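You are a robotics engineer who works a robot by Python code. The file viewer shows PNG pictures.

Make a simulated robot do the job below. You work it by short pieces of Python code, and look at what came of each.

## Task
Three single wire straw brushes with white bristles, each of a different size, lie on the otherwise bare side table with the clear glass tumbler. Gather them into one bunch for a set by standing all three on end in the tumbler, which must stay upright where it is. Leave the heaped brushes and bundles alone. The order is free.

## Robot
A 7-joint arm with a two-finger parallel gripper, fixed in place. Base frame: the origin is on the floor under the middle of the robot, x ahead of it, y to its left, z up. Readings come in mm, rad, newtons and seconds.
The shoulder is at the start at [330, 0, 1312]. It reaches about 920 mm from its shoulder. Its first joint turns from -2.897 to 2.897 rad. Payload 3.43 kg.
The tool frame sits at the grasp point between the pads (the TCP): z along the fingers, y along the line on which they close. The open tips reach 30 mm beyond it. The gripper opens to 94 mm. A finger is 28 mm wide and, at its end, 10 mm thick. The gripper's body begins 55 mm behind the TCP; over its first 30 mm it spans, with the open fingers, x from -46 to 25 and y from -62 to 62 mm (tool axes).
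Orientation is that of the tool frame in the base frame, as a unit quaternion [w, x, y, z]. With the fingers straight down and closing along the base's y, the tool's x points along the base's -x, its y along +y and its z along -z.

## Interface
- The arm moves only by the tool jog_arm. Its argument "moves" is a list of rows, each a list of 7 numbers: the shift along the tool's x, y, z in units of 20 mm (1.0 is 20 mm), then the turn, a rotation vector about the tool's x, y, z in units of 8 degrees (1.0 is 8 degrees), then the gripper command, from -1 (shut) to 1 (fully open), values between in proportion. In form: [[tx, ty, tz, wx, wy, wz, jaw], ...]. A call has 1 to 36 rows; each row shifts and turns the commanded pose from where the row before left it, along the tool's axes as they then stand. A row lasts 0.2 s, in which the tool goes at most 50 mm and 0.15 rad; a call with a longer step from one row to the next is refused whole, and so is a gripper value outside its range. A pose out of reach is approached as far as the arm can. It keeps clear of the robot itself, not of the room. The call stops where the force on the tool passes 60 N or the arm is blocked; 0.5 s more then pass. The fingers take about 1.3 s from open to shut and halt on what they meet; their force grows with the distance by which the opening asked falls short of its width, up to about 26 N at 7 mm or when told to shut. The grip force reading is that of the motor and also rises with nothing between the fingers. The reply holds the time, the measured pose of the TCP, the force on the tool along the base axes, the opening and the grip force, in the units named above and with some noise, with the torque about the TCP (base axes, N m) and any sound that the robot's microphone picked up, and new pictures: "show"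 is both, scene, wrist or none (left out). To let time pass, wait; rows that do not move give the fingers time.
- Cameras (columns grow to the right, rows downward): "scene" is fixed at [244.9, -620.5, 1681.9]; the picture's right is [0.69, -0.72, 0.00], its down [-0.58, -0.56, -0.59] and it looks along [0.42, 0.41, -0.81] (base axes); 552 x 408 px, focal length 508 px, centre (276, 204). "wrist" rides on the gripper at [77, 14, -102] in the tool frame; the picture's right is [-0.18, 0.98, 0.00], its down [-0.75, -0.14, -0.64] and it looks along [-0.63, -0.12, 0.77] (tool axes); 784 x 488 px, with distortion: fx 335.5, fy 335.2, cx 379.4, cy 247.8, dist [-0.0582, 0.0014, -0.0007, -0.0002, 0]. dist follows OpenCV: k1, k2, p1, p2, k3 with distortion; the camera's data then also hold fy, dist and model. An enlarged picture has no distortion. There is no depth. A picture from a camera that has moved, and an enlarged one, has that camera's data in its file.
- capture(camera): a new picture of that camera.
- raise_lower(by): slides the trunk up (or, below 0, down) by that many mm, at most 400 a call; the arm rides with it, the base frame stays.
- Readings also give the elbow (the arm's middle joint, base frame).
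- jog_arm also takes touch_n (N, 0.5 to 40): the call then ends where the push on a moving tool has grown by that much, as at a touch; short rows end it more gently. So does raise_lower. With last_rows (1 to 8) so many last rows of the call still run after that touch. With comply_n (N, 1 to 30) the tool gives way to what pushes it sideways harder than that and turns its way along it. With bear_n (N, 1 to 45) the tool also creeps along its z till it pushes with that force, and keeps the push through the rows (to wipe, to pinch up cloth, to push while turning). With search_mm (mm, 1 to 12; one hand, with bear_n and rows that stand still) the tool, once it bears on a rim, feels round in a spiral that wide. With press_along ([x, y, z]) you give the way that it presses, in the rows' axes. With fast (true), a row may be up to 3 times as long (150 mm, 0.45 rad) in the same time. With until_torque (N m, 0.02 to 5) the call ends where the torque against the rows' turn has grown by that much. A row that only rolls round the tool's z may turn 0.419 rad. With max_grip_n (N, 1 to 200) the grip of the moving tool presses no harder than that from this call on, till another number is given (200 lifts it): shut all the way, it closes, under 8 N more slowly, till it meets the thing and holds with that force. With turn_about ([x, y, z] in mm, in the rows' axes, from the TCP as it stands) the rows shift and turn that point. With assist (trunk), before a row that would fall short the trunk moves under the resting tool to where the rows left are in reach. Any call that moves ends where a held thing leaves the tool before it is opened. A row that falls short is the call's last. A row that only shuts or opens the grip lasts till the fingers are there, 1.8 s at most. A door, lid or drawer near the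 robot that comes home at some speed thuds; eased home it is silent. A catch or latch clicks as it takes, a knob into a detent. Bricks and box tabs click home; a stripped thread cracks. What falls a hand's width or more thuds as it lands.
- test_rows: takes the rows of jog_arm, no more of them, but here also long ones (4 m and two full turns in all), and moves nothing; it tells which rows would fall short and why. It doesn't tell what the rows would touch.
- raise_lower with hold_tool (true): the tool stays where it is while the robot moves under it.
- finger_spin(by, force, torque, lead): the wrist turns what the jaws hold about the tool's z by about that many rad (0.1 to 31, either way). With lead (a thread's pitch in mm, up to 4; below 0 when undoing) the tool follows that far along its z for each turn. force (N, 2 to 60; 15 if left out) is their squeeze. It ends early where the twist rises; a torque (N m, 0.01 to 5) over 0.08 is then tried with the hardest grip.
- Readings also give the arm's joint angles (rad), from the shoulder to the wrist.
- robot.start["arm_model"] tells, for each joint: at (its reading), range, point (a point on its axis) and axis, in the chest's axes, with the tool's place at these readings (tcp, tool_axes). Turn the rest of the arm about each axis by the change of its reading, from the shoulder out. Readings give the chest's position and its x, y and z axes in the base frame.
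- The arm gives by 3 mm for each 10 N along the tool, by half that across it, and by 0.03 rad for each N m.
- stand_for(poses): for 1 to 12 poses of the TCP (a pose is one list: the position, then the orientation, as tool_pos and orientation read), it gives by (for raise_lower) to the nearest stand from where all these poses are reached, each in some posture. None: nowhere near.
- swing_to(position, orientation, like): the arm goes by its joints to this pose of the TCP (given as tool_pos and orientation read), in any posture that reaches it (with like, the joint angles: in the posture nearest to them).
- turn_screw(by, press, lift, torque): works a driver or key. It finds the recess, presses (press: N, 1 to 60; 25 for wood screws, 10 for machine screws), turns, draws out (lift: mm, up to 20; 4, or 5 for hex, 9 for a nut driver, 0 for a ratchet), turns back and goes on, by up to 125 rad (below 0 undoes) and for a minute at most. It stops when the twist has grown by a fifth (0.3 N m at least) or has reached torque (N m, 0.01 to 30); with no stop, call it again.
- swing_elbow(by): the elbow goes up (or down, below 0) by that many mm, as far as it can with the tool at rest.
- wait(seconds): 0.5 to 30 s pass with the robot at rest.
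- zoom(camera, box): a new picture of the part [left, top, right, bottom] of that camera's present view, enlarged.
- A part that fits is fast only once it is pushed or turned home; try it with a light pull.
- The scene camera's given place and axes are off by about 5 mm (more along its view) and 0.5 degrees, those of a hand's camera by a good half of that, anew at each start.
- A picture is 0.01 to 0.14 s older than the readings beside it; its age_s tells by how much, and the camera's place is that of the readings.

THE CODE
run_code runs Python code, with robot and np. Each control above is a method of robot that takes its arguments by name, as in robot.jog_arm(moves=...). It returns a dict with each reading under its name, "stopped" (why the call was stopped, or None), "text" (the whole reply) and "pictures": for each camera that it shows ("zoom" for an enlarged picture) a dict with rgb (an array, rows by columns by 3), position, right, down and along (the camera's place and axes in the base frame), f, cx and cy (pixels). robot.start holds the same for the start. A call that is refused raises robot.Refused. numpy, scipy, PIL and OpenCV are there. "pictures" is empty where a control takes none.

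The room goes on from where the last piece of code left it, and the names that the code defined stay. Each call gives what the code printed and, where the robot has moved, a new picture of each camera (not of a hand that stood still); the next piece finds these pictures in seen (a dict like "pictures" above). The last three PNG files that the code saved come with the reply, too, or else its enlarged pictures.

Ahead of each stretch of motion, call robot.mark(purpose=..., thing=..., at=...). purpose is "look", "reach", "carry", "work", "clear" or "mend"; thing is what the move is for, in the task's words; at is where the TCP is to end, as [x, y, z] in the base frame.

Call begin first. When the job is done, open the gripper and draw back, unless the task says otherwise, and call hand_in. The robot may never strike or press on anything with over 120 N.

Request:
begin()

```text
The code runs in /workdir/runs/start0.
time_s: 0.0
tool_pos: [515.5, 180.0, 1122.9]
orientation: [0.001, 0.0, 1.0, 0.0]
force: [1.1, -0.3, 0.2]
moment: [0.0, -0.03, -0.04]
opening: 94.2
grasp_force: 0.1
joint angles: [-1.909, 1.531, 1.496, 2.416, -1.6, -1.651, -0.506]
elbow: [243.3, 359.3, 1298.8]
trunk travel left (down, up): [-507.0, 103.0]
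chest position: [330.3, 0.7, 1311.5]
chest axes: [[1.0, 0.0002, -0.0001], [-0.0002, 1.0, -0.0001], [0.0001, 0.0001, 1.0]]
at 0 s; pictures: scene, wrist
```

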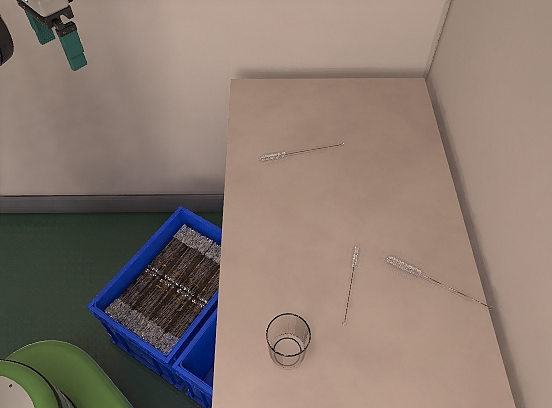

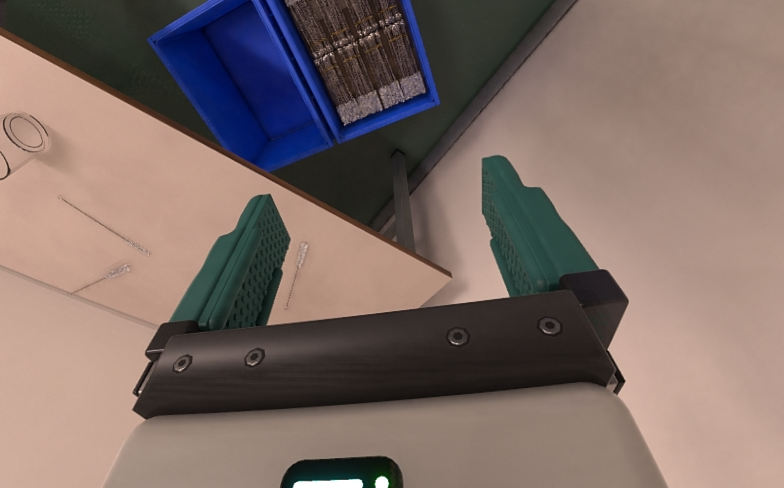

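```python
import numpy as np, json
from PIL import Image
print(robot.start.keys())
print({k:v for k,v in robot.start.items() if k not in('pictures',)})
for c,p in robot.start['pictures'].items():
    print(c,{k:v for k,v in p.items() if k!='rgb'})
Z={}
for name,box in dict(glass=[245,295,335,375],b1=[245,125,360,185],b2=[320,235,420,335],b3=[378,240,508,325]).items():
    r=robot.zoom(camera='scene',box=box)
    p=r['pictures']['zoom']; Z[name]=p
    print(name,p['rgb'].shape,{k:v for k,v in p.items() if k!='rgb'})
    Image.fromarray(p['rgb']).save(f'z_{name}.png')
```

```text
dict_keys(['stopped', 'text', 'time_s', 'tool_pos', 'orientation', 'force', 'moment', 'opening', 'grasp_force', 'joint angles', 'elbow', 'trunk travel left (down, up)', 'chest position', 'chest axes', 'pictures', 'arm_model'])
{'stopped': None, 'text': 'time_s: 0.0\ntool_pos: [515.5, 180.0, 1122.9]\norientation: [0.001, 0.0, 1.0, 0.0]\nforce: [1.1, -0.3, 0.2]\nmoment: [0.0, -0.03, -0.04]\nopening: 94.2\ngrasp_force: 0.1\njoint angles: [-1.909, 1.531, 1.496, 2.416, -1.6, -1.651, -0.506]\nelbow: [243.3, 359.3, 1298.8]\ntrunk travel left (down, up): [-507.0, 103.0]\nchest position: [330.3, 0.7, 1311.5]\nchest axes: [[1.0, 0.0002, -0.0001], [-0.0002, 1.0, -0.0001], [0.0001, 0.0001, 1.0]]', 'time_s': 0.0, 'tool_pos': [515.5, 180.0, 1122.9], 'orientation': [0.001, 0.0, 1.0, 0.0], 'force': [1.1, -0.3, 0.2], 'moment': [0.0, -0.03, -0.04], 'opening': 94.2, 'grasp_force': 0.1, 'joint angles': [-1.909, 1.531, 1.496, 2.416, -1.6, -1.651, -0.506], 'elbow': [243.3, 359.3, 1298.8], 'trunk travel left (down, up)': [-507.0, 103.0], 'chest position': [330.3, 0.7, 1311.5], 'chest axes': [[1.0, 0.0002, -0.0001], [-0.0002, 1.0, -0.0001], [0.0001, 0.0001, 1.0]], 'arm_model': {'at': [-1.90991, 1.53083, 1.4954, 2.41588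, -1.60082, -1.65073, -0.50632], 'range': [[-2.86234, 2.86234], [-1.15192, 2.16421], [-2.56563, 2.56563], [0.03491, 2.56563], [-2.86234, 2.86234], [-2.00713, 2.00713], [-3.00197, 3.00197]], 'point': [[-0.1, -0.2, 100.2], [-0.1, -0.2, 0.2], [-37.1, 104.7, -4.2], [-88.2, 362.0, -11.7], [21.7, 344.0, -2.2], [185.5, 179.4, 15.7], [185.5, 179.4, -54.3]], 'axis': [[0.0001, 0.0001, -1.0], [0.943, 0.3327, 0.0001], [-0.3324, 0.9423, -0.0398], [0.0844, -0.0123, -0.9964], [0.872, -0.4829, 0.0799], [-0.4844, -0.8748, -0.0001], [0.0001, 0.0001, -1.0]], 'slides': [False, False, False, False, False, False, False], 'tcp': [185.5, 179.5, -189.3], 'tool_axes': [[-1.0, -0.0006, -0.0001], [-0.0006, 1.0, 0.0001], [0.0001, 0.0001, -1.0]]}}
scene {'position': array([ 244.9, -620.5, 1681.9]), 'right': array([ 0.6926, -0.7213,  0.    ]), 'down': array([-0.5848, -0.5615, -0.5854]), 'along': array([ 0.4222,  0.4055, -0.8108]), 'f': 507.9, 'cx': 276.0, 'cy': 204.0, 'age_s': 0.052}
wrist {'position': array([ 439.8,  194.5, 1223.4]), 'right': array([ 0.1835,  0.983 , -0.0017]), 'down': array([ 0.7536, -0.1396,  0.6423]), 'along': array([ 0.6312, -0.1191, -0.7665]), 'f': 335.5, 'cx': 379.4, 'cy': 247.8, 'fy': 335.2, 'dist': array([-0.0582,  0.0014, -0.0007, -0.0002,  0.    ]), 'model': 'radial', 'age_s': 0.022}
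glass (408, 552, 3) {'position': array([ 244.9, -620.5, 1681.9]), 'right': array([ 0.6926, -0.7213,  0.    ]), 'down': array([-0.5848, -0.5615, -0.5854]), 'along': array([ 0.4222,  0.4055, -0.8108]), 'f': 2590.2, 'cx': 204.6, 'cy': -464.1, 'age_s': 0.052}
b1 (408, 552, 3) {'position': array([ 244.9, -620.5, 1681.9]), 'right': array([ 0.6926, -0.7213,  0.    ]), 'down': array([-0.5848, -0.5615, -0.5854]), 'along': array([ 0.4222,  0.4055, -0.8108]), 'f': 2437.9, 'cx': 148.8, 'cy': 439.2, 'age_s': 0.052}
b2 (408, 552, 3) {'position': array([ 244.9, -620.5, 1681.9]), 'right': array([ 0.6926, -0.7213,  0.    ]), 'down': array([-0.5848, -0.5615, -0.5854]), 'along': array([ 0.4222,  0.4055, -0.8108]), 'f': 2072.2, 'cx': -107.5, 'cy': -126.5, 'age_s': 0.052}
b3 (408, 552, 3) {'position': array([ 244.9, -620.5, 1681.9]), 'right': array([ 0.6926, -0.7213,  0.    ]), 'down': array([-0.5848, -0.5615, -0.5854]), 'along': array([ 0.4222,  0.4055, -0.8108]), 'f': 2156.6, 'cx': -433.1, 'cy': -129.3, 'age_s': 0.052}
at 0 s; pictures: z_b1.png, z_b2.png, z_b3.png
```

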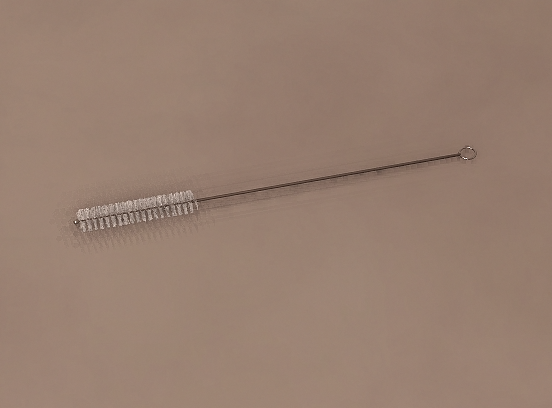

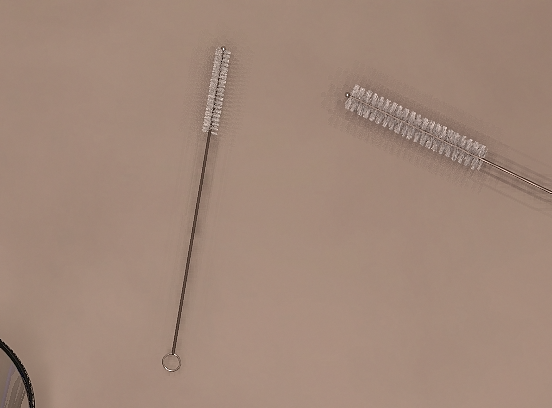

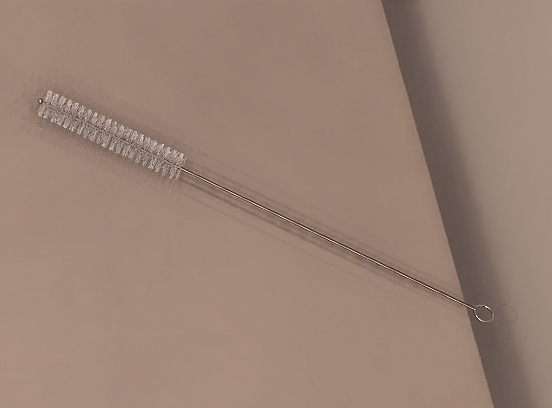

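```python
for name,box in dict(wglass=[0,95,110,195],wb2=[40,180,170,310],wb1=[245,230,345,320]).items():
    r=robot.zoom(camera='wrist',box=box)
    p=r['pictures']['zoom']; Z[name]=p
    print(name,p['rgb'].shape,{k:v for k,v in p.items() if k!='rgb'})
    Image.fromarray(p['rgb']).save(f'z_{name}.png')
```

```text
wglass (488, 784, 3) {'position': array([ 439.8,  194.5, 1223.4]), 'right': array([ 0.1835,  0.983 , -0.0017]), 'down': array([ 0.7536, -0.1396,  0.6423]), 'along': array([ 0.6312, -0.1191, -0.7665]), 'f': 1428.4, 'cx': 1887.9, 'cy': 722.1, 'age_s': 0.022}
wb2 (488, 784, 3) {'position': array([ 439.8,  194.5, 1223.4]), 'right': array([ 0.1835,  0.983 , -0.0017]), 'down': array([ 0.7536, -0.1396,  0.6423]), 'along': array([ 0.6312, -0.1191, -0.7665]), 'f': 1172.9, 'cx': 1403.6, 'cy': 253.7, 'age_s': 0.022}
wb1 (488, 784, 3) {'position': array([ 439.8,  194.5, 1223.4]), 'right': array([ 0.1835,  0.983 , -0.0017]), 'down': array([ 0.7536, -0.1396,  0.6423]), 'along': array([ 0.6312, -0.1191, -0.7665]), 'f': 1796.4, 'cx': 848.4, 'cy': 96.0, 'age_s': 0.022}
at 0 s; pictures: z_wglass.png, z_wb2.png, z_wb1.png
```

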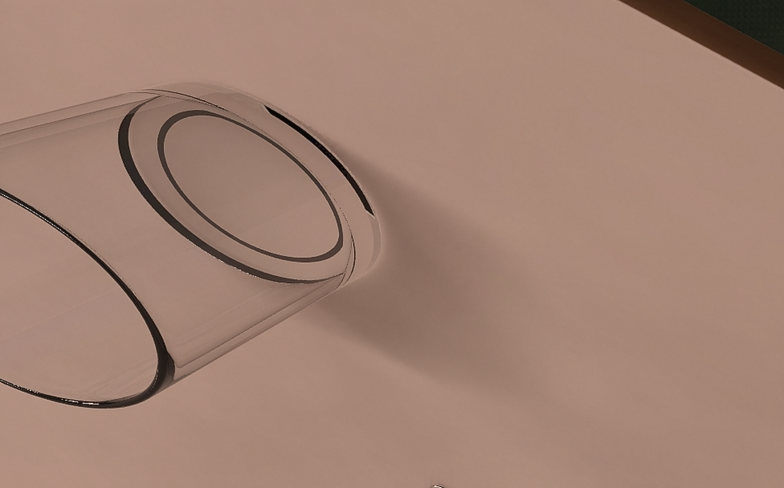

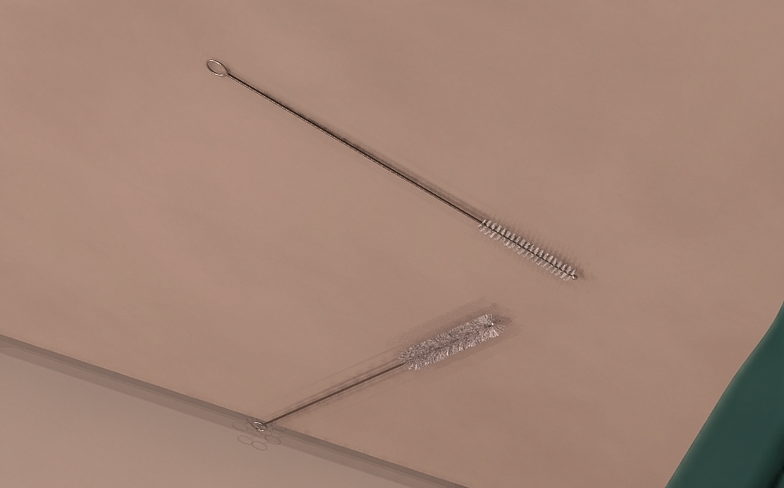

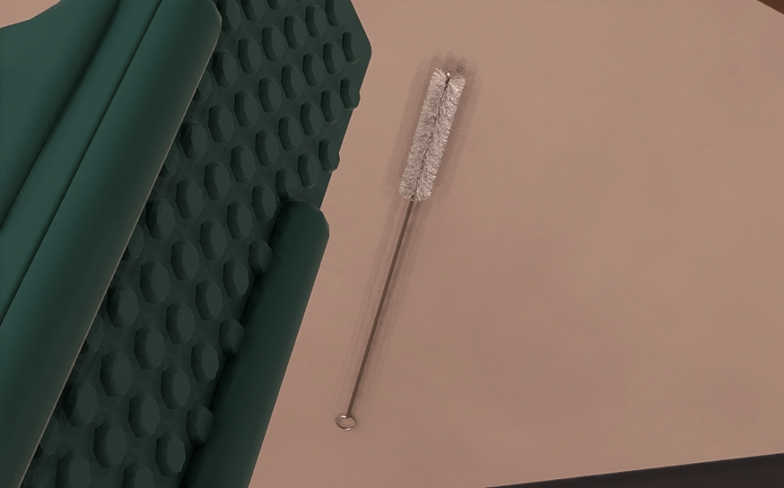

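View /workdir/runs/start0/z_glass.png

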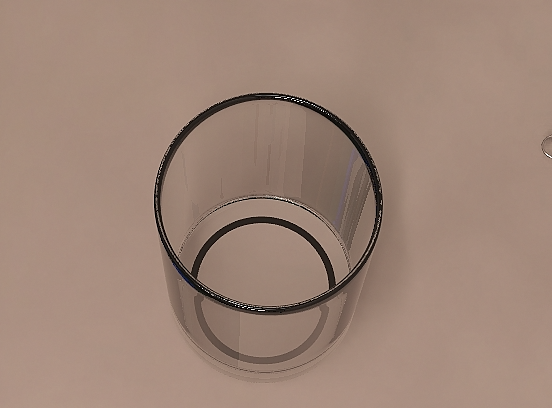

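```python
import cv2
def ray(p,u,v):
    if 'dist' in p and p.get('dist') is not None:
        K=np.array([[p['f'],0,p['cx']],[0,p.get('fy',p['f']),p['cy']],[0,0,1]])
        x,y=cv2.undistortPoints(np.array([[[u,v]]],float),K,np.array(p['dist'],float))[0,0]
    else:
        x=(u-p['cx'])/p['f']; y=(v-p['cy'])/p['f']
    d=np.array(p['along'])+x*np.array(p['right'])+y*np.array(p['down'])
    return np.array(p['position'],float),d/np.linalg.norm(d)
def tri(*rs):
    A=np.zeros((3,3));b=np.zeros(3)
    for o,d in rs:
        M=np.eye(3)-np.outer(d,d);A+=M;b+=M@o
    X=np.linalg.solve(A,b)
    return X,[round(float(np.linalg.norm(np.cross(X-o,d))),1) for o,d in rs]
def onz(p,u,v,z):
    o,d=ray(p,u,v);return o+d*(z-o[2])/d[2]
def proj(p,X):
    X=np.asarray(X,float)-p['position']
    c=np.array([X@p['right'],X@p['down'],X@p['along']])
    if p.get('dist') is not None:
        K=np.array([[p['f'],0,p['cx']],[0,p.get('fy',p['f']),p['cy']],[0,0,1]])
        return cv2.projectPoints(c[None],np.zeros(3),np.zeros(3),K,np.array(p['dist'],float))[0][0,0]
    return np.array([p['cx']+p['f']*c[0]/c[2],p['cy']+p['f']*c[1]/c[2]])
np.set_printoptions(precision=2,suppress=True)
pairs={'b1tip':(('b1',75,223),('wb1',449,74)),'b1neck':(('b1',198,200),('wb1',413,201)),'b1loop':(('b1',468,153),('wb1',345.5,422)),
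'b2tip':(('b2',223,48),('wb2',576,277)),'b2neck':(('b2',209.5,133),('wb2',482,222)),'b2loop':(('b2',171.5,362.5),('wb2',217,67)),
'b3tip':(('b3',40,101),('wb2',500,322)),'b3neck':(('b3',183,168),('wb2',404,363)),'b3loop':(('b3',484,313),('wb2',259,426))}
P={}
for k,(a,b) in pairs.items():
    X,e=tri(ray(Z[a[0]],*a[1:]),ray(Z[b[0]],*b[1:]));P[k]=X;print(k,X,e)
for b in('b1','b2','b3'): print(b,np.linalg.norm(P[b+'tip']-P[b+'loop']),np.linalg.norm(P[b+'tip']-P[b+'neck']))
S=robot.start['pictures']['scene'];W=robot.start['pictures']['wrist']
print(tri(ray(S,231,79),ray(W,452,277)))
```

```text
b1tip [813.54 -20.91 727.43] [1.1, 1.1]
b1neck [870.55 -54.92 726.35] [0.3, 0.3]
b1loop [ 998.27 -131.83  718.74] [1.1, 1.1]
b2tip [ 784.35 -349.09  721.83] [0.1, 0.1]
b2neck [ 739.65 -375.99  720.49] [0.0, 0.0]
b2loop [ 629.07 -441.76  717.7 ] [0.6, 0.6]
b3tip [ 807.3  -414.65  722.17] [0.1, 0.1]
b3neck [ 823.87 -489.56  725.83] [0.4, 0.4]
b3loop [ 865.31 -637.46  715.46] [0.7, 0.7]
b1 215.65493048869354 66.3943534018314
b2 180.8806268110048 52.18921589214186
b3 230.3347142913477 76.81586856793461
(array([969.63, 254.22, 718.05]), [4.1, 4.1])
at 0 s; pictures: none, as the robot has not moved
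```

```python
from scipy.optimize import least_squares
rim_s=[(155,204),(383,204),(266,94),(270,314),(187,127),(349,126),(187,280),(349,281)]
# refine using dark pixel detection
g=Z['glass']['rgb'].astype(float).mean(2)
pts=[]
for a in np.linspace(0,2*np.pi,48,endpoint=False):
    rs=np.arange(100,125,0.5)
    u=269+rs*np.cos(a);v=204+rs*np.sin(a)*0.965
    val=cv2.remap(g.astype(np.float32),u[None].astype(np.float32),v[None].astype(np.float32),cv2.INTER_LINEAR)[0]
    idx=np.where(val<70)[0]
    if len(idx): i=idx[-1];pts.append((u[i],v[i]))
pts=np.array(pts);print(len(pts))
rim_w=[(0,190),(50,218),(100,258),(140,304),(165,346),(173,375),(150,400),(100,408),(50,401),(0,385)]
def res(x,use_w=True):
    r=[]
    for u,v in pts:
        X=onz(Z['glass'],u,v,x[2]);r.append(np.hypot(*(X[:2]-x[:2]))-x[3])
    for u,v in rim_w:
        X=onz(Z['wglass'],u,v,x[2]);r.append(np.hypot(*(X[:2]-x[:2]))-x[3])
    return r
s=least_squares(res,[520,-380,820,38]);print(s.x,np.round(s.fun,1))
G=s.x
# overlay
im=Z['glass']['rgb'].copy();im2=Z['wglass']['rgb'].copy()
for zz,rr,col in((G[2],G[3],(255,0,0)),(718,G[3]-3,(0,255,0)),(718,G[3]-6,(0,0,255))):
    for a in np.linspace(0,6.28,60):
        X=[G[0]+rr*np.cos(a),G[1]+rr*np.sin(a),zz]
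        for I,p in((im,Z['glass']),(im2,Z['wglass'])):
            q=proj(p,X);cv2.circle(I,(int(q[0]),int(q[1])),1,col,-1)
Image.fromarray(im).save('o1.png');Image.fromarray(im2).save('o2.png')
for n,uv in dict(c1=(231,79),c2=(425,78),e1=(213,406),e2=(516,406),w=(428,75)).items(): print(n,onz(S,*uv,718))
```

```text
48
[ 507.37 -399.37  810.07   40.2 ] [-0.4 -0.5 -0.5 -0.5 -0.3 -0.5 -0.3 -0.4 -0.3  0.5  0.4  0.3  0.2  0.3
  0.3  0.5  0.5  0.4  0.5  0.5  0.  -0.1 -0.2 -0.2 -0.1 -0.1  0.  -0.6
 -0.7 -0.3 -0.2 -0.2  0.1  0.1  0.  -0.  -0.1 -0.  -0.3 -0.2 -0.5 -0.4
 -0.6 -0.4 -0.9 -1.1 -0.4 -0.4 -1.4 -0.5 -0.3 -0.1  1.4  3.   1.7  0.7
  0.9  1.6]
c1 [974.64 257.92 718.  ]
c2 [1360.7  -137.96  718.  ]
e1 [ 340.68 -369.6   718.  ]
e2 [ 722.31 -767.04  718.  ]
w [1377.51 -136.82  718.  ]
at 0 s; pictures: o1.png, o2.png
```

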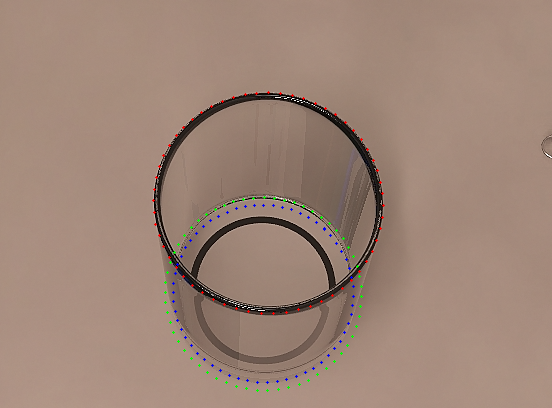

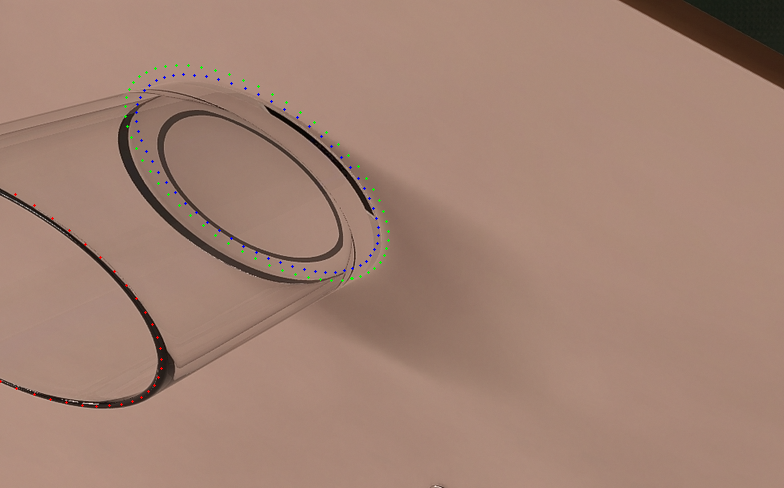

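```python
from scipy.spatial.transform import Rotation as Rot, Slerp
def q2R(q): return Rot.from_quat([q[1],q[2],q[3],q[0]]).as_matrix()
def R2q(R):
    x,y,z,w=Rot.from_matrix(R).as_quat();return [float(w),float(x),float(y),float(z)]
def toolR(psi,phi):
    # tool x at azimuth psi, raised by phi (deg); phi=0: fingers straight down
    psi,phi=np.radians([psi,phi]);e=np.array([np.cos(psi),np.sin(psi),0]);up=np.array([0,0,1.])
    x=e*np.cos(phi)+up*np.sin(phi);z=-up*np.cos(phi)+e*np.sin(phi)
    return np.column_stack([x,np.cross(z,x),z])
TZ=718
B={}
for b in('b1','b2','b3'):
    e=P[b+'tip']-P[b+'loop'];e[2]=0;e/=np.linalg.norm(e)
    g=P[b+'neck']-e*19;g[2]=TZ+31
    B[b]=dict(e=e,psi=np.degrees(np.arctan2(e[1],e[0])),g=g);print(b,B[b])
def pose(p,R): return [float(v) for v in p]+R2q(R)
for b in B:
    for a in (0,-10,-20):
        R=toolR(B[b]['psi'],a);tip=B[b]['g']-[0,0,30];p=tip-R[:,2]*30
        try: print(b,a,robot.stand_for(poses=[pose(p,R),pose(p+[0,0,100],R)])['text'])
        except Exception as ex: print(b,a,ex)
for name,cam,box in (('fs','scene',[0,0,110,80]),('fl','wrist',[160,170,330,340]),('fr','wrist',[460,140,640,310])):
    p=robot.zoom(camera=cam,box=box)['pictures']['zoom'];Z[name]=p;Image.fromarray(p['rgb']).save(f'z_{name}.png')
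```

```text
b1 {'e': array([-0.86,  0.51,  0.  ]), 'psi': np.float64(149.0184731970389), 'g': array([886.84, -64.7 , 749.  ])}
b2 {'e': array([0.86, 0.51, 0.  ]), 'psi': np.float64(30.827461420320024), 'g': array([ 723.33, -385.73,  749.  ])}
b3 {'e': array([-0.25,  0.97,  0.  ]), 'psi': np.float64(104.59393224098626), 'g': array([ 828.66, -507.95,  749.  ])}
b1 0 by: -300.0
b1 -10 by: -200.0
b1 -20 by: -100.0
b2 0 by: -200.0
b2 -10 by: -300.0
b2 -20 by: -300.0
b3 0 by: None
b3 -10 by: -300.0
b3 -20 by: -300.0
at 0 s; pictures: scene, wrist, z_fs.png, z_fl.png, z_fr.png
```

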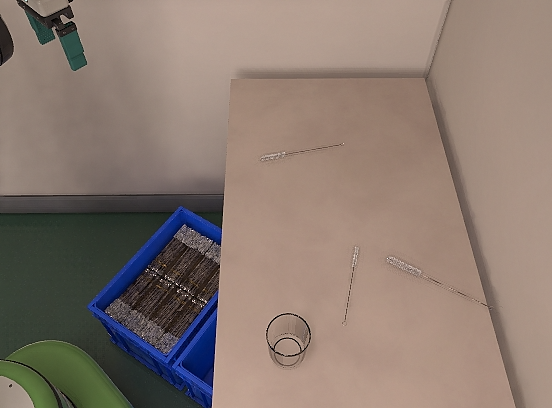

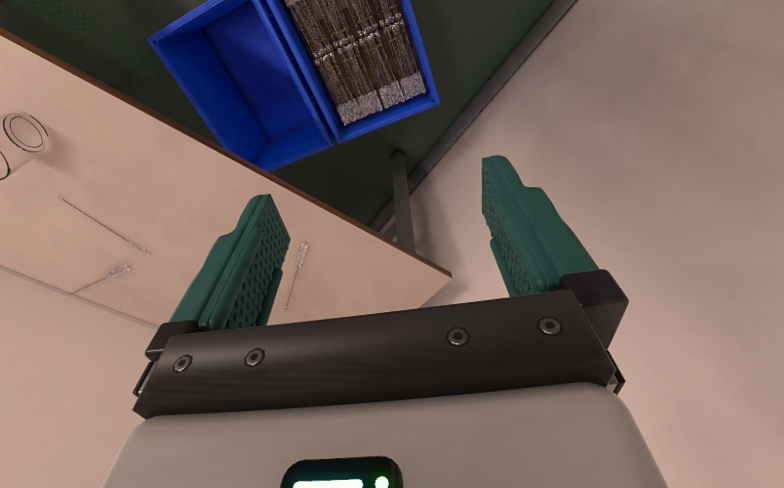

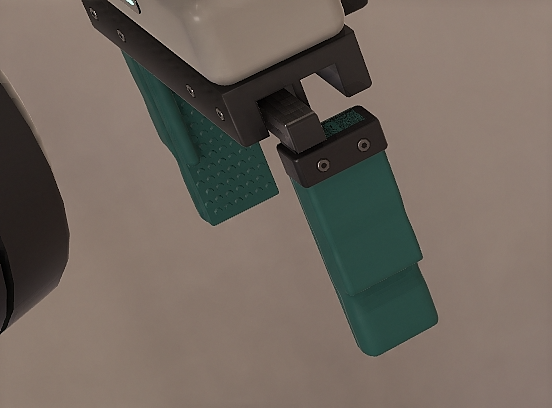

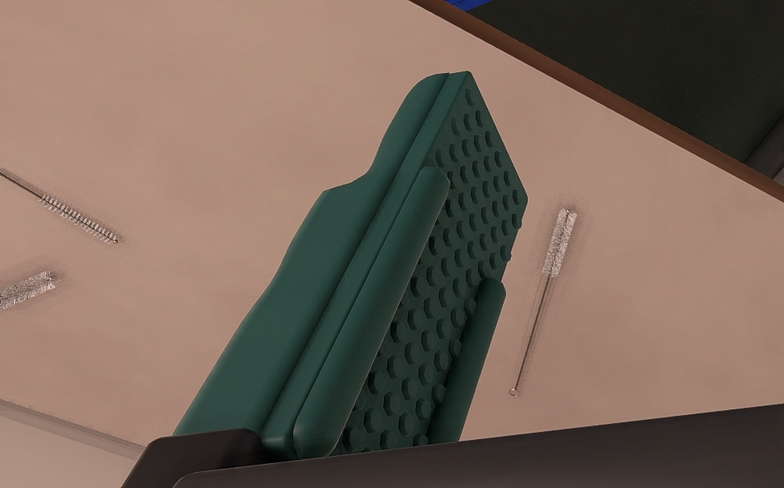

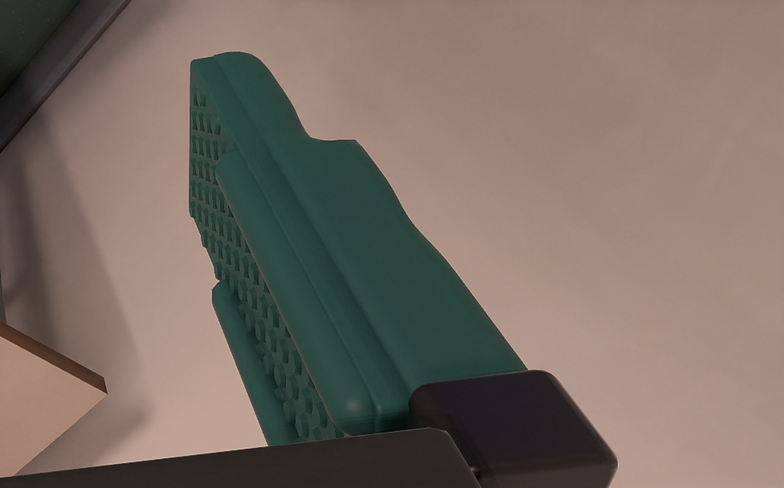

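```python
AM=robot.start['arm_model']
q0=np.array(AM['at']);PT=np.array(AM['point']);AX=np.array(AM['axis']);AX/=np.linalg.norm(AX,axis=1)[:,None];RNG=np.array(AM['range'])
R0t=np.array(AM['tool_axes']).T;p0t=np.array(AM['tcp'])
def fk(q,chest):
    R=np.eye(3);t=np.zeros(3);pts=[]
    for i in range(7):
        pts.append(R@PT[i]+t+chest)
        Ri=Rot.from_rotvec(AX[i]*(q[i]-q0[i])).as_matrix()
        t=R@(PT[i]-Ri@PT[i])+t;R=R@Ri
    return R@p0t+t+chest,R@R0t,np.array(pts)
def ik(p,R,qs,chest,w=0.5):
    def f(q):
        pp,RR,_=fk(q,chest)
        return np.r_[pp-p,300*Rot.from_matrix(RR@R.T).as_rotvec(),w*(q-qs)]
    s=least_squares(f,np.clip(qs,RNG[:,0]+1e-3,RNG[:,1]-1e-3),bounds=(RNG[:,0],RNG[:,1]))
    return s.x,np.linalg.norm(s.fun[:6])
def interp(pa,Ra,pb,Rb,n):
    sl=Slerp([0,1],Rot.from_matrix([Ra,Rb]))
    return [(pa+(pb-pa)*t,sl(t).as_matrix()) for t in np.linspace(0,1,n+1)[1:]]
def track(path,q,chest):
    worst=0
    for p,R in path:
        q,e=ik(p,R,q,chest);worst=max(worst,e)
    return q,worst
ch0=np.array([330.3,0.7,1311.5]);ch1=ch0-[0,0,300]
p_s=np.array(robot.start['tool_pos']);R_s=q2R(robot.start['orientation'])
# tip corners in tool frame
for nm,y,uvs in (('fl',-47.1,[(469,71),(527,195)]),('fr',47.1,[(191,61),(190,213)])):
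    for uv in uvs:
        o,d=ray(Z[nm],*uv);o=R_s.T@(o-p_s);d=R_s.T@d;print(nm,o+d*(y-o[1])/d[1])
for b,a in (('b1',0),('b2',0),('b3',-10)):
    R=toolR(B[b]['psi'],a);p=B[b]['g']-[0,0,30]-R[:,2]*30
    q,e=track(interp(p_s,R_s,p+[0,0,380],R,14),q0,ch0)
    print(b,'above',q,round(e,1),fk(q,ch0)[2][3])
    q,e=track(interp(p+[0,0,80],R,p,R,3),q,ch1)
    print(b,'grasp',q,round(e,1),fk(q,ch1)[2][3])
    for psi in (-30,0,30,60,90):
        Rp=toolR(psi,62+a);pp=np.array([G[0],G[1],850])+25*np.array([np.cos(np.radians(psi)),np.sin(np.radians(psi)),0])
        q2,e=track(interp(p,R,p+[0,0,100],R,3)+interp(p+[0,0,100],R,pp+[0,0,100],Rp,12),q,ch1)
        q3,e3=track(interp(pp+[0,0,100],Rp,pp,Rp,3),q2,ch1)
        print('   psi',psi,q2,round(e,1),q3,round(e3,1),fk(q3,ch1)[2][3])
```

```text
fl [  9.87 -47.1   27.31]
fl [-15.77 -47.1   27.86]
fr [ 4.68 47.1  37.35]
fr [-24.35  47.1   36.74]
b1 above [-0.59  1.58  1.52  1.32 -1.57 -1.62 -0.19] 0.0 [ 659.97  174.59 1318.24]
b1 grasp [-0.58  1.47  1.6   1.3  -1.49 -1.52 -0.18] 0.0 [658.78 173.09 975.06]
   psi -30 [ 0.4   2.16  1.68  2.23 -1.05 -1.69  1.  ] 0.0 [ 0.52  1.96  1.91  2.24 -0.84 -1.77  0.85] 0.0 [ 613.27 -204.17 1142.36]
   psi 0 [ 0.6   2.12  1.82  1.96 -1.3  -2.    0.76] 0.0 [ 0.68  1.93  1.98  1.95 -1.17 -1.98  0.61] 0.0 [ 582.67 -248.15 1127.98]
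   psi 30 [ 0.77  2.16  2.12  1.66 -1.68 -2.01  0.52] 15.4 [ 0.83  2.    2.22  1.65 -1.62 -1.96  0.39] 0.0 [ 543.18 -275.6  1143.96]
   psi 60 [ 0.88  2.16  2.43  1.42 -2.11 -2.01  0.32] 27.8 [ 0.92  2.03  2.5   1.4  -2.09 -1.93  0.25] 0.0 [ 521.26 -289.04 1148.61]
   psi 90 [ 0.83  2.16  2.57  1.35 -2.53 -2.01  0.04] 28.2 [ 0.85  1.97  2.57  1.26 -2.45 -1.99 -0.  ] 12.5 [ 548.4  -279.06 1127.1 ]
b2 above [ 0.05  1.59  1.53  1.36 -1.58 -1.61  1.19] 0.0 [ 698.65  -56.76 1319.27]
b2 grasp [ 0.06  1.48  1.61  1.35 -1.49 -1.51  1.2 ] 0.0 [696.91 -57.27 975.98]
   psi -30 [ 0.38  2.08  1.61  2.24 -1.01 -1.77  1.06] 0.0 [ 0.49  1.9   1.85  2.25 -0.8  -1.83  0.91] 0.0 [ 626.67 -197.78 1120.67]
   psi 0 [ 0.59  2.11  1.8   1.96 -1.3  -2.01  0.77] 0.0 [ 0.68  1.92  1.97  1.95 -1.17 -2.    0.61] 0.0 [ 584.57 -247.55 1125.07]
   psi 30 [ 0.77  2.16  2.12  1.66 -1.68 -2.01  0.52] 15.4 [ 0.83  2.    2.22  1.65 -1.62 -1.96  0.39] 0.0 [ 543.18 -275.6  1143.96]
   psi 60 [ 0.88  2.16  2.43  1.42 -2.11 -2.01  0.32] 27.8 [ 0.92  2.03  2.5   1.4  -2.09 -1.93  0.25] 0.0 [ 521.26 -289.04 1148.61]
   psi 90 [ 0.83  2.16  2.57  1.35 -2.53 -2.01  0.04] 28.2 [ 0.85  1.97  2.57  1.26 -2.45 -1.99 -0.  ] 12.5 [ 548.4  -279.06 1127.1 ]
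b3 above [ 0.41  1.57  1.48  0.56 -1.55 -1.45  0.35] 0.0 [ 655.63 -181.65 1314.15]
b3 grasp [ 0.42  1.46  1.51  0.54 -1.52 -1.34  0.37] 0.0 [ 651.73 -184.24  971.94]
   psi -30 [ 0.32  2.16  1.61  2.16 -1.2  -1.57  1.13] 0.0 [ 0.44  1.98  1.83  2.2  -0.98 -1.62  0.96] 0.0 [ 626.07 -178.84 1150.92]
   psi 0 [ 0.5   2.09  1.7   1.93 -1.37 -1.93  0.83] 0.0 [ 0.58  1.92  1.87  1.96 -1.23 -1.89  0.68] 0.0 [ 605.84 -222.57 1127.24]
   psi 30 [ 0.64  2.14  1.93  1.68 -1.69 -2.01  0.53] 0.0 [ 0.7   1.96  2.05  1.69 -1.6  -1.93  0.4 ] 0.0 [ 577.25 -249.16 1137.1 ]
   psi 60 [ 0.72  2.16  2.18  1.47 -2.07 -2.01  0.27] 6.1 [ 0.76  2.    2.26  1.47 -2.   -1.9   0.17] 0.0 [ 561.76 -260.22 1143.96]
   psi 90 [ 0.71  2.16  2.35  1.36 -2.45 -2.01 -0.03] 1.2 [ 0.74  2.    2.41  1.36 -2.38 -1.86 -0.08] 0.0 [ 570.36 -254.   1140.69]
at 0 s; pictures: none, as the robot has not moved
```

```python
ST=dict(robot.start)
def cur(): return np.array(ST['tool_pos'],float),q2R(ST['orientation'])
def jawv(mm): return float(np.clip(mm/94*2-1,-1,1))
def rows_from(path,jaws,start=None):
    p,R=start if start is not None else cur();rows=[]
    if np.isscalar(jaws): jaws=[jaws]*len(path)
    for (pn,Rn),j in zip(path,jaws):
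        t=R.T@(pn-p)/20;w=Rot.from_matrix(R.T@Rn).as_rotvec()/np.radians(8)
        rows.append([float(v) for v in np.r_[t,w,j]]);p,R=pn,Rn
    return rows
def ease(n):
    t=np.linspace(0,1,n+1)[1:];return 0.5-0.5*np.cos(np.pi*t)
def smooth(pa,Ra,pb,Rb,n):
    sl=Slerp([0,1],Rot.from_matrix([Ra,Rb]))
    return [(pa+(pb-pa)*t,sl(t).as_matrix()) for t in ease(n)]
def lim(rows):
    a=np.array(rows);return len(a),round(np.linalg.norm(a[:,:3],axis=1).max()*20,1),round(np.linalg.norm(a[:,3:6],axis=1).max()*np.radians(8),3)
def upd(r):
    global ST;ST=r;print(r['text']);return r
R1=toolR(B['b1']['psi'],0);p1=B['b1']['g']+[0,0,370]
path=smooth(*cur(),p1,R1,17)
rows=rows_from(path,[jawv(v) for v in np.linspace(90,30,17)])
print(lim(rows));print(robot.test_rows(moves=rows)['text'])
for psi in (-60,-45,-30):
    Rp=toolR(psi,66);u=np.array([np.cos(np.radians(psi)),np.sin(np.radians(psi)),0]);pp=np.array([G[0],G[1],862])+20*u
    print(psi,robot.stand_for(poses=[pose(pp,Rp),pose(pp+[0,0,100],Rp),pose(B['b1']['g'],R1)])['text'])
```

```text
(17, np.float64(41.0), np.float64(0.05))
every row is in reach
-60 by: -200.0
-45 by: -200.0
-30 by: -200.0
at 0 s; pictures: scene, wrist
```

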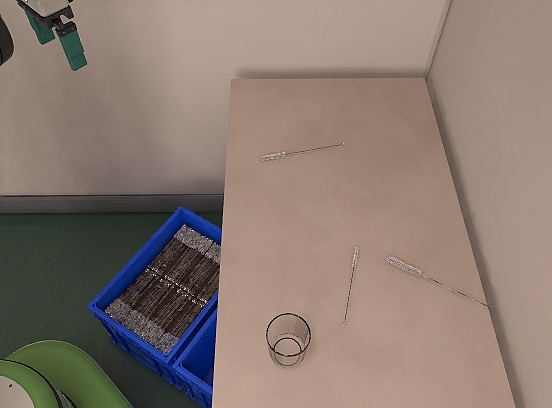

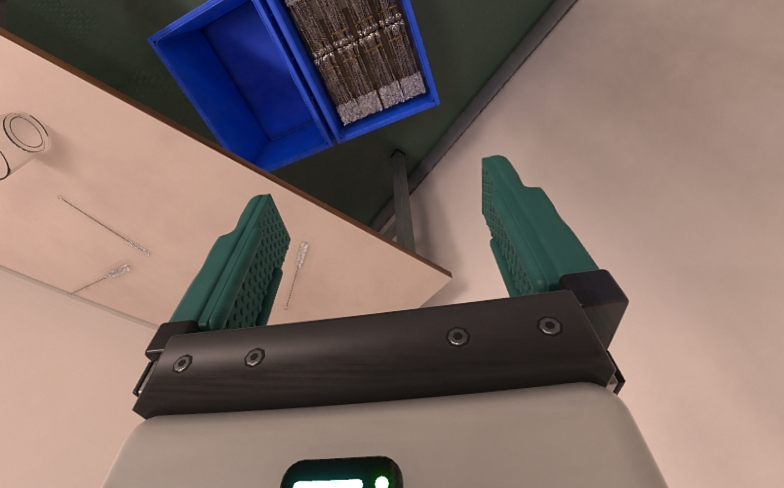

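```python
p1=B['b1']['g']+[0,0,325]
path=smooth(*cur(),p1,R1,17)
rows=rows_from(path,[jawv(v) for v in np.linspace(90,26,17)])
robot.mark(purpose='reach',thing='middle-sized straw brush',at=[float(v) for v in B['b1']['g']])
r=upd(robot.jog_arm(moves=rows,show='wrist'))
W1=r['pictures']['wrist']
def zoom_at(cam,pic,pts,name,m=20):
    uv=np.array([proj(pic,X) for X in pts]);h,w=pic['rgb'].shape[:2]
    box=[max(0,int(uv[:,0].min()-m)),max(0,int(uv[:,1].min()-m)),min(w,int(uv[:,0].max()+m)),min(h,int(uv[:,1].max()+m))]
    p=robot.zoom(camera=cam,box=box)['pictures']['zoom'];p['tool']=cur();Z[name]=p;Image.fromarray(p['rgb']).save(f'z_{name}.png');print(name,box,[proj(p,X) for X in pts]);return p
zoom_at('wrist',W1,[P['b1tip'],P['b1neck'],P['b1loop']],'w1b1');
```

```text
time_s: 3.7
tool_pos: [886.7, -64.6, 1073.0]
orientation: [0.0, 0.267, 0.964, -0.001]
force: [-0.3, 1.1, -0.2]
moment: [-0.03, -0.03, 0.02]
opening: 26.1
grasp_force: 0.0
joint angles: [-0.586, 1.436, 1.487, 1.312, -1.421, -1.616, -0.178]
elbow: [656.6, 172.2, 1271.6]
joints allow a turn about the tool's z of: [3.142, -2.793]
trunk travel left (down, up): [-507.0, 103.0]
chest position: [331.6, 0.1, 1315.9]
chest axes: [[1.0, 0.0, -0.0002], [0.0, 1.0, -0.0001], [0.0002, 0.0001, 1.0]]
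w1b1 [344, 0, 415, 174] [array([349.07, -86.99]), array([382.63, 115.78]), array([434.6 , 434.95])]
at 4 s; pictures: scene, wrist, z_w1b1.png
```

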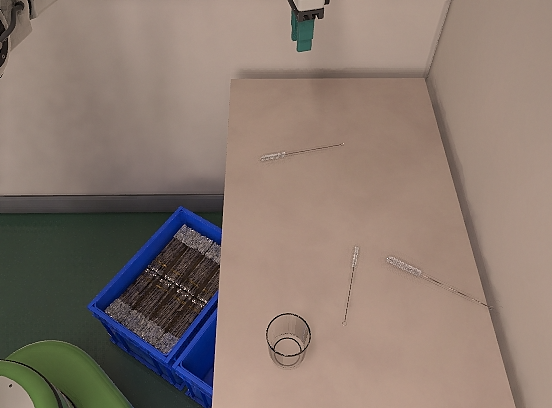

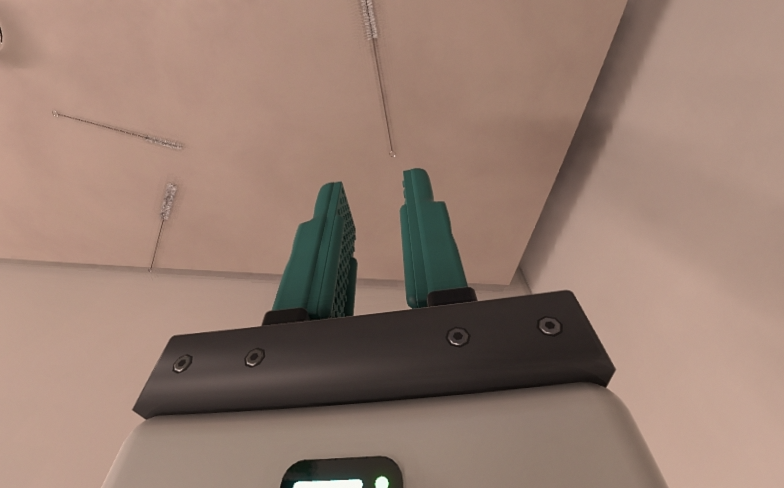

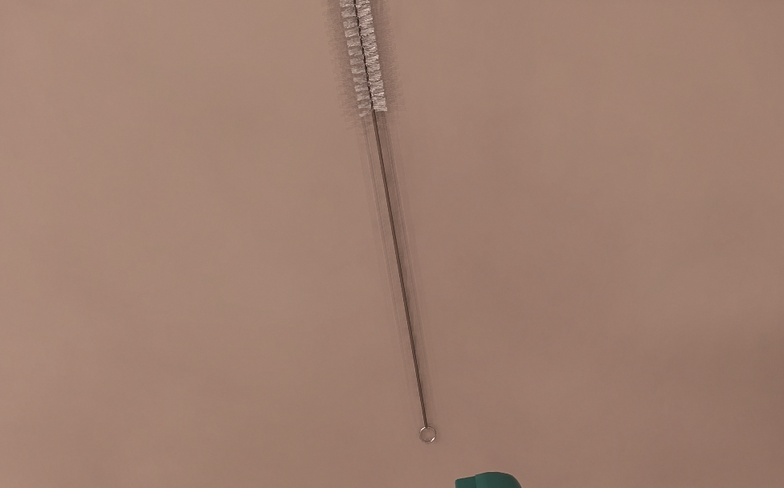

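```python
def zoom_box(cam,box,name):
    p=robot.zoom(camera=cam,box=box)['pictures']['zoom'];p['tool']=cur();Z[name]=p;Image.fromarray(p['rgb']).save(f'z_{name}.png');return p
zoom_box('wrist',[40,100,200,280],'w1b23');zoom_box('wrist',[310,160,440,260],'w1f')
r=upd(robot.raise_lower(by=-265))
W2=robot.capture(camera='wrist')['pictures']['wrist']
zoom_at('wrist',W2,[P['b1tip'],P['b1neck'],P['b1loop']],'w2b1',25);
```

```text
time_s: 7.4
tool_pos: [886.6, -65.0, 808.0]
orientation: [0.001, 0.266, 0.964, 0.0]
force: [0.0, -0.2, -0.1]
moment: [-0.03, -0.07, 0.01]
opening: 26.1
grasp_force: 0.0
joint angles: [-0.588, 1.442, 1.492, 1.318, -1.426, -1.611, -0.182]
elbow: [655.1, 173.9, 1007.1]
trunk travel left (down, up): [-242.0, 368.0]
chest position: [330.1, -0.4, 1049.9]
chest axes: [[1.0, 0.0, -0.0002], [0.0, 1.0, -0.0001], [0.0002, 0.0001, 1.0]]
w2b1 [317, 0, 432, 314] [array([340.46, -65.36]), array([389.33, 182.26]), array([441.93, 450.63])]
at 7 s; pictures: scene, wrist, z_w1b23.png, z_w1f.png, z_w2b1.png
```

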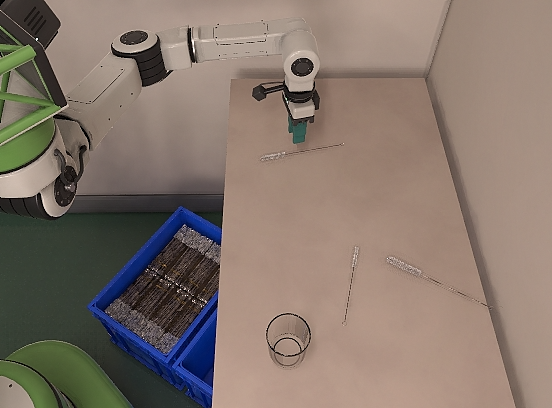

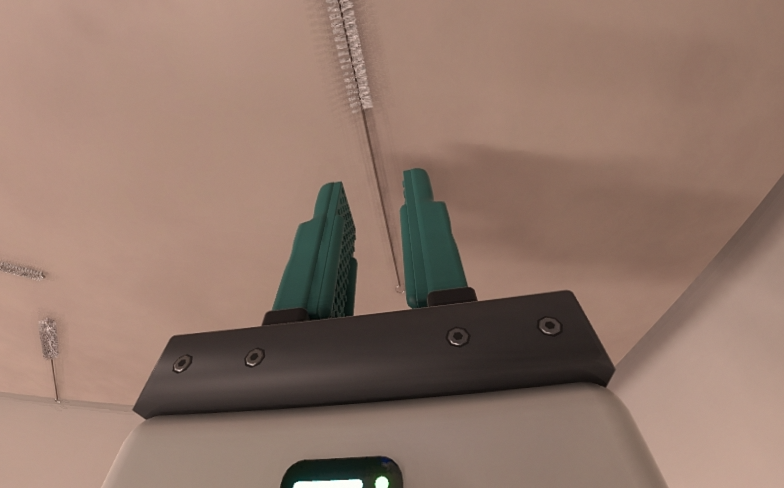

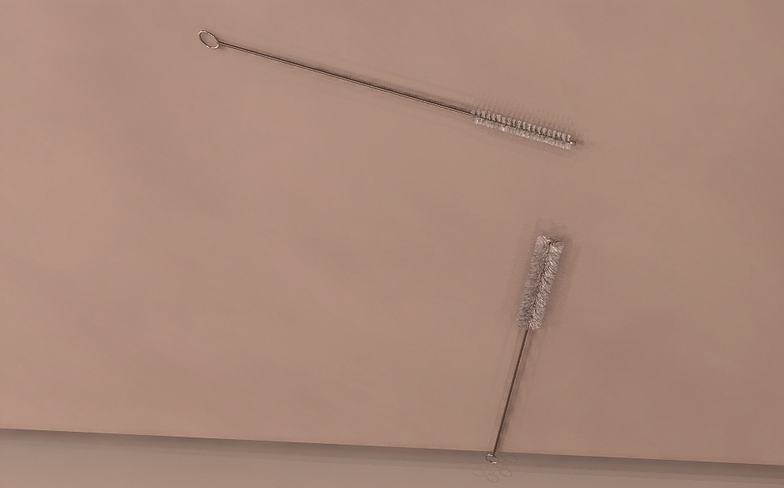

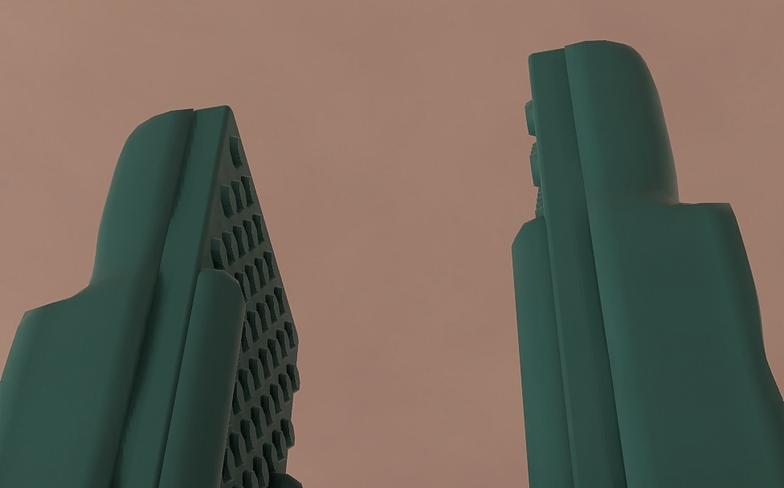

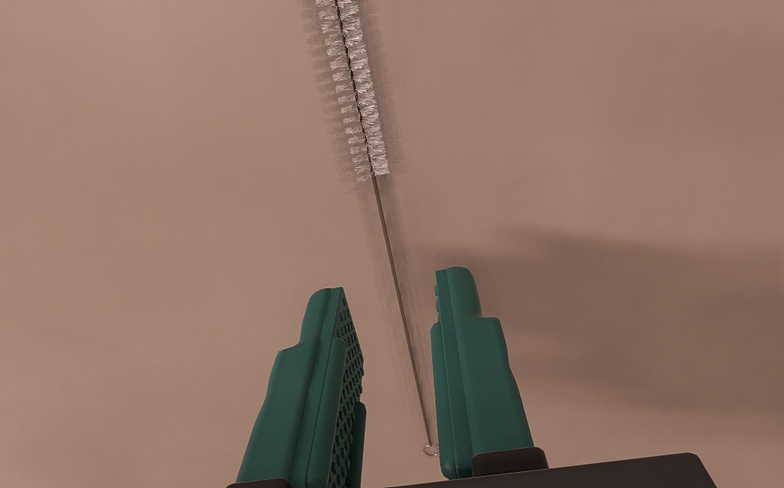

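```python
for k in ('wglass','wb2','wb1','fl','fr'): Z[k]['tool']=(p_s,R_s)
for k in ('wb1','w1b1','w2b1'):
    p,R=Z[k]['tool'];print(k,R.T@(Z[k]['position']-p),R.T@Z[k]['along'],R.T@Z[k]['right'])
OBS={k:[a,b] for k,(a,b) in pairs.items()}
OBS['b1neck']+=[('w1b1',375,113),('w2b1',373.5,177)]
OBS['b1loop']+=[('w1b1',428,434.5),('w2b1',431,450.5)]
OBS['b2tip']+=[('w1b23',574,142)];OBS['b2neck']+=[('w1b23',474,114)];OBS['b2loop']+=[('w1b23',208.5,39.5)]
OBS['b3tip']+=[('w1b23',551,241)];OBS['b3neck']+=[('w1b23',528,328)];OBS['b3loop']+=[('w1b23',493,459)]
def corr(p,cs,cw):
    q=dict(p)
    if 'tool' in p:
        R=p['tool'][1];t=R@cw[:3];D=Rot.from_rotvec(R@cw[3:]).as_matrix()
    else: t=cs[:3];D=Rot.from_rotvec(cs[3:]).as_matrix()
    q['position']=p['position']+t
    for k in('right','down','along'): q[k]=D@p[k]
    return q
FING=[('fl',469,71,1,-47.1),('fl',527,195,-1,-47.1),('fr',191,61,1,47.1),('fr',190,213,-1,47.1),('w1f',231,105,1,-13.05),('w1f',299,342,-1,-13.05),('w1f',529,54,1,13.05)]
def BA():
    keys=list(OBS)
    def f(x):
        cs,cw,fx=x[:6],x[6:12],x[12:16];r=[cs[:3]/5,cs[3:]/0.009,cw[:3]/3,cw[3:]/0.005,[(fx[0]-0)/6,(fx[1]-13.5)/1,(fx[2]-30)/0.7,(fx[3]-1)/1]]
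        for i,k in enumerate(keys):
            X=x[16+3*i:19+3*i]
            for n,u,v in OBS[k]:
                p=corr(Z[n],cs,cw);d=np.linalg.norm(X-p['position'])
                sig=np.hypot(1.0,(1.0 if 'neck' in k else 0.5)*p['f']/d)
                r.append((proj(p,X)-[u,v])/sig)
        for n,u,v,sx,y in FING:
            pt,Rt=Z[n]['tool'];X=pt+Rt@[fx[0]+sx*fx[1],y+np.sign(y)*fx[3],fx[2]]
            r.append((proj(corr(Z[n],cs,cw),X)-[u,v])/4)
        return np.concatenate(r)
    s=least_squares(f,np.r_[np.zeros(12),0,13.5,30,1,np.concatenate([P[k] for k in keys])],x_scale='jac')
    x=s.x;sd=np.sqrt(np.diag(np.linalg.inv(s.jac.T@s.jac)))
    print('cost',s.cost,len(s.fun),'cs',x[:3],np.degrees(x[3:6]),'cw',x[6:9],np.degrees(x[9:12]),'fing',x[12:16],sd[12:16])
    for i,k in enumerate(keys): P[k]=x[16+3*i:19+3*i];print(k,P[k],sd[16+3*i:19+3*i])
    return x[:6],x[6:12],x[12:16]
CS,CW,FX=BA()
```

```text
wb1 [  75.5    14.5  -100.65] [-0.63 -0.12  0.77] [-0.18  0.98  0.  ]
w1b1 [  76.42   14.33 -101.67] [-0.63 -0.12  0.77] [-0.18  0.98 -0.  ]
w2b1 [  76.76   15.   -102.24] [-0.63 -0.12  0.77] [-0.18  0.98  0.  ]
cost 17.236307661565988 86 cs [ 1.42 -1.35  1.89] [-0.16  0.14  0.41] cw [ 2.09  2.28 -2.1 ] [0.28 0.2  0.07] fing [-3.65 13.75 30.15  0.68] [2.21 0.25 0.68 0.3 ]
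b1tip [808.6  -21.69 728.54] [2.21 1.18 2.06]
b1neck [864.45 -55.19 728.47] [1.96 1.25 2.13]
b1loop [ 991.72 -132.28  721.55] [1.92 1.52 1.98]
b2tip [ 780.03 -350.09  724.77] [1.31 1.26 2.07]
b2neck [ 735.58 -377.26  723.48] [1.3  1.33 2.21]
b2loop [ 625.45 -443.77  721.  ] [1.14 1.05 2.19]
b3tip [ 802.05 -415.6   727.09] [1.2  1.37 2.15]
b3neck [ 820.92 -490.58  728.63] [1.18 1.64 2.36]
b3loop [ 860.84 -637.18  720.47] [0.99 1.87 2.52]
at 7 s; pictures: none, as the robot has not moved
```

```python
TZ=720.5
def setB(b,back=15):
    e=P[b+'tip']-P[b+'loop'];e[2]=0;e/=np.linalg.norm(e)
    g=P[b+'neck']-e*back;g[2]=TZ+31
    B[b]=dict(e=e,psi=np.degrees(np.arctan2(e[1],e[0])),g=g);print(b,B[b])
for b in B:setB(b)
R1=toolR(B['b1']['psi'],0);g=B['b1']['g'].copy()
robot.mark(purpose='reach',thing='middle-sized straw brush',at=[float(v) for v in g])
pa=g.copy();pa[2]=TZ+30+5.5
rows=rows_from(smooth(*cur(),pa,R1,7),jawv(22))
r=upd(robot.jog_arm(moves=rows,touch_n=6,show='wrist'))
W3=r['pictures']['wrist']
zoom_at('wrist',W3,[P['b1neck']+B['b1']['e']*15,P['b1neck']-B['b1']['e']*70],'w3b1',25);
```

```text
b1 {'e': array([-0.86,  0.52,  0.  ]), 'psi': np.float64(148.87148171816716), 'g': array([877.29, -62.95, 751.5 ])}
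b2 {'e': array([0.86, 0.52, 0.  ]), 'psi': np.float64(31.21648221995318), 'g': array([ 722.75, -385.04,  751.5 ])}
b3 {'e': array([-0.26,  0.97,  0.  ]), 'psi': np.float64(104.85844489408369), 'g': array([ 824.77, -505.08,  751.5 ])}
time_s: 10.1
tool_pos: [877.9, -62.1, 754.6]
orientation: [-0.002, 0.268, 0.963, 0.0]
force: [0.1, -0.1, -0.3]
moment: [-0.01, -0.01, -0.03]
opening: 21.8
grasp_force: 0.1
joint angles: [-0.604, 1.36, 1.534, 1.328, -1.358, -1.56, -0.178]
elbow: [648.7, 178.5, 974.6]
joints allow a turn about the tool's z of: [3.142, -2.967]
trunk travel left (down, up): [-242.0, 368.0]
chest position: [330.2, -0.4, 1049.9]
chest axes: [[1.0, 0.0, -0.0002], [0.0, 1.0, -0.0001], [0.0002, 0.0001, 1.0]]
w3b1 [336, 108, 420, 308] [array([352.67,  62.53]), array([434.66, 428.52])]
at 10 s; pictures: scene, wrist, z_w3b1.png
```

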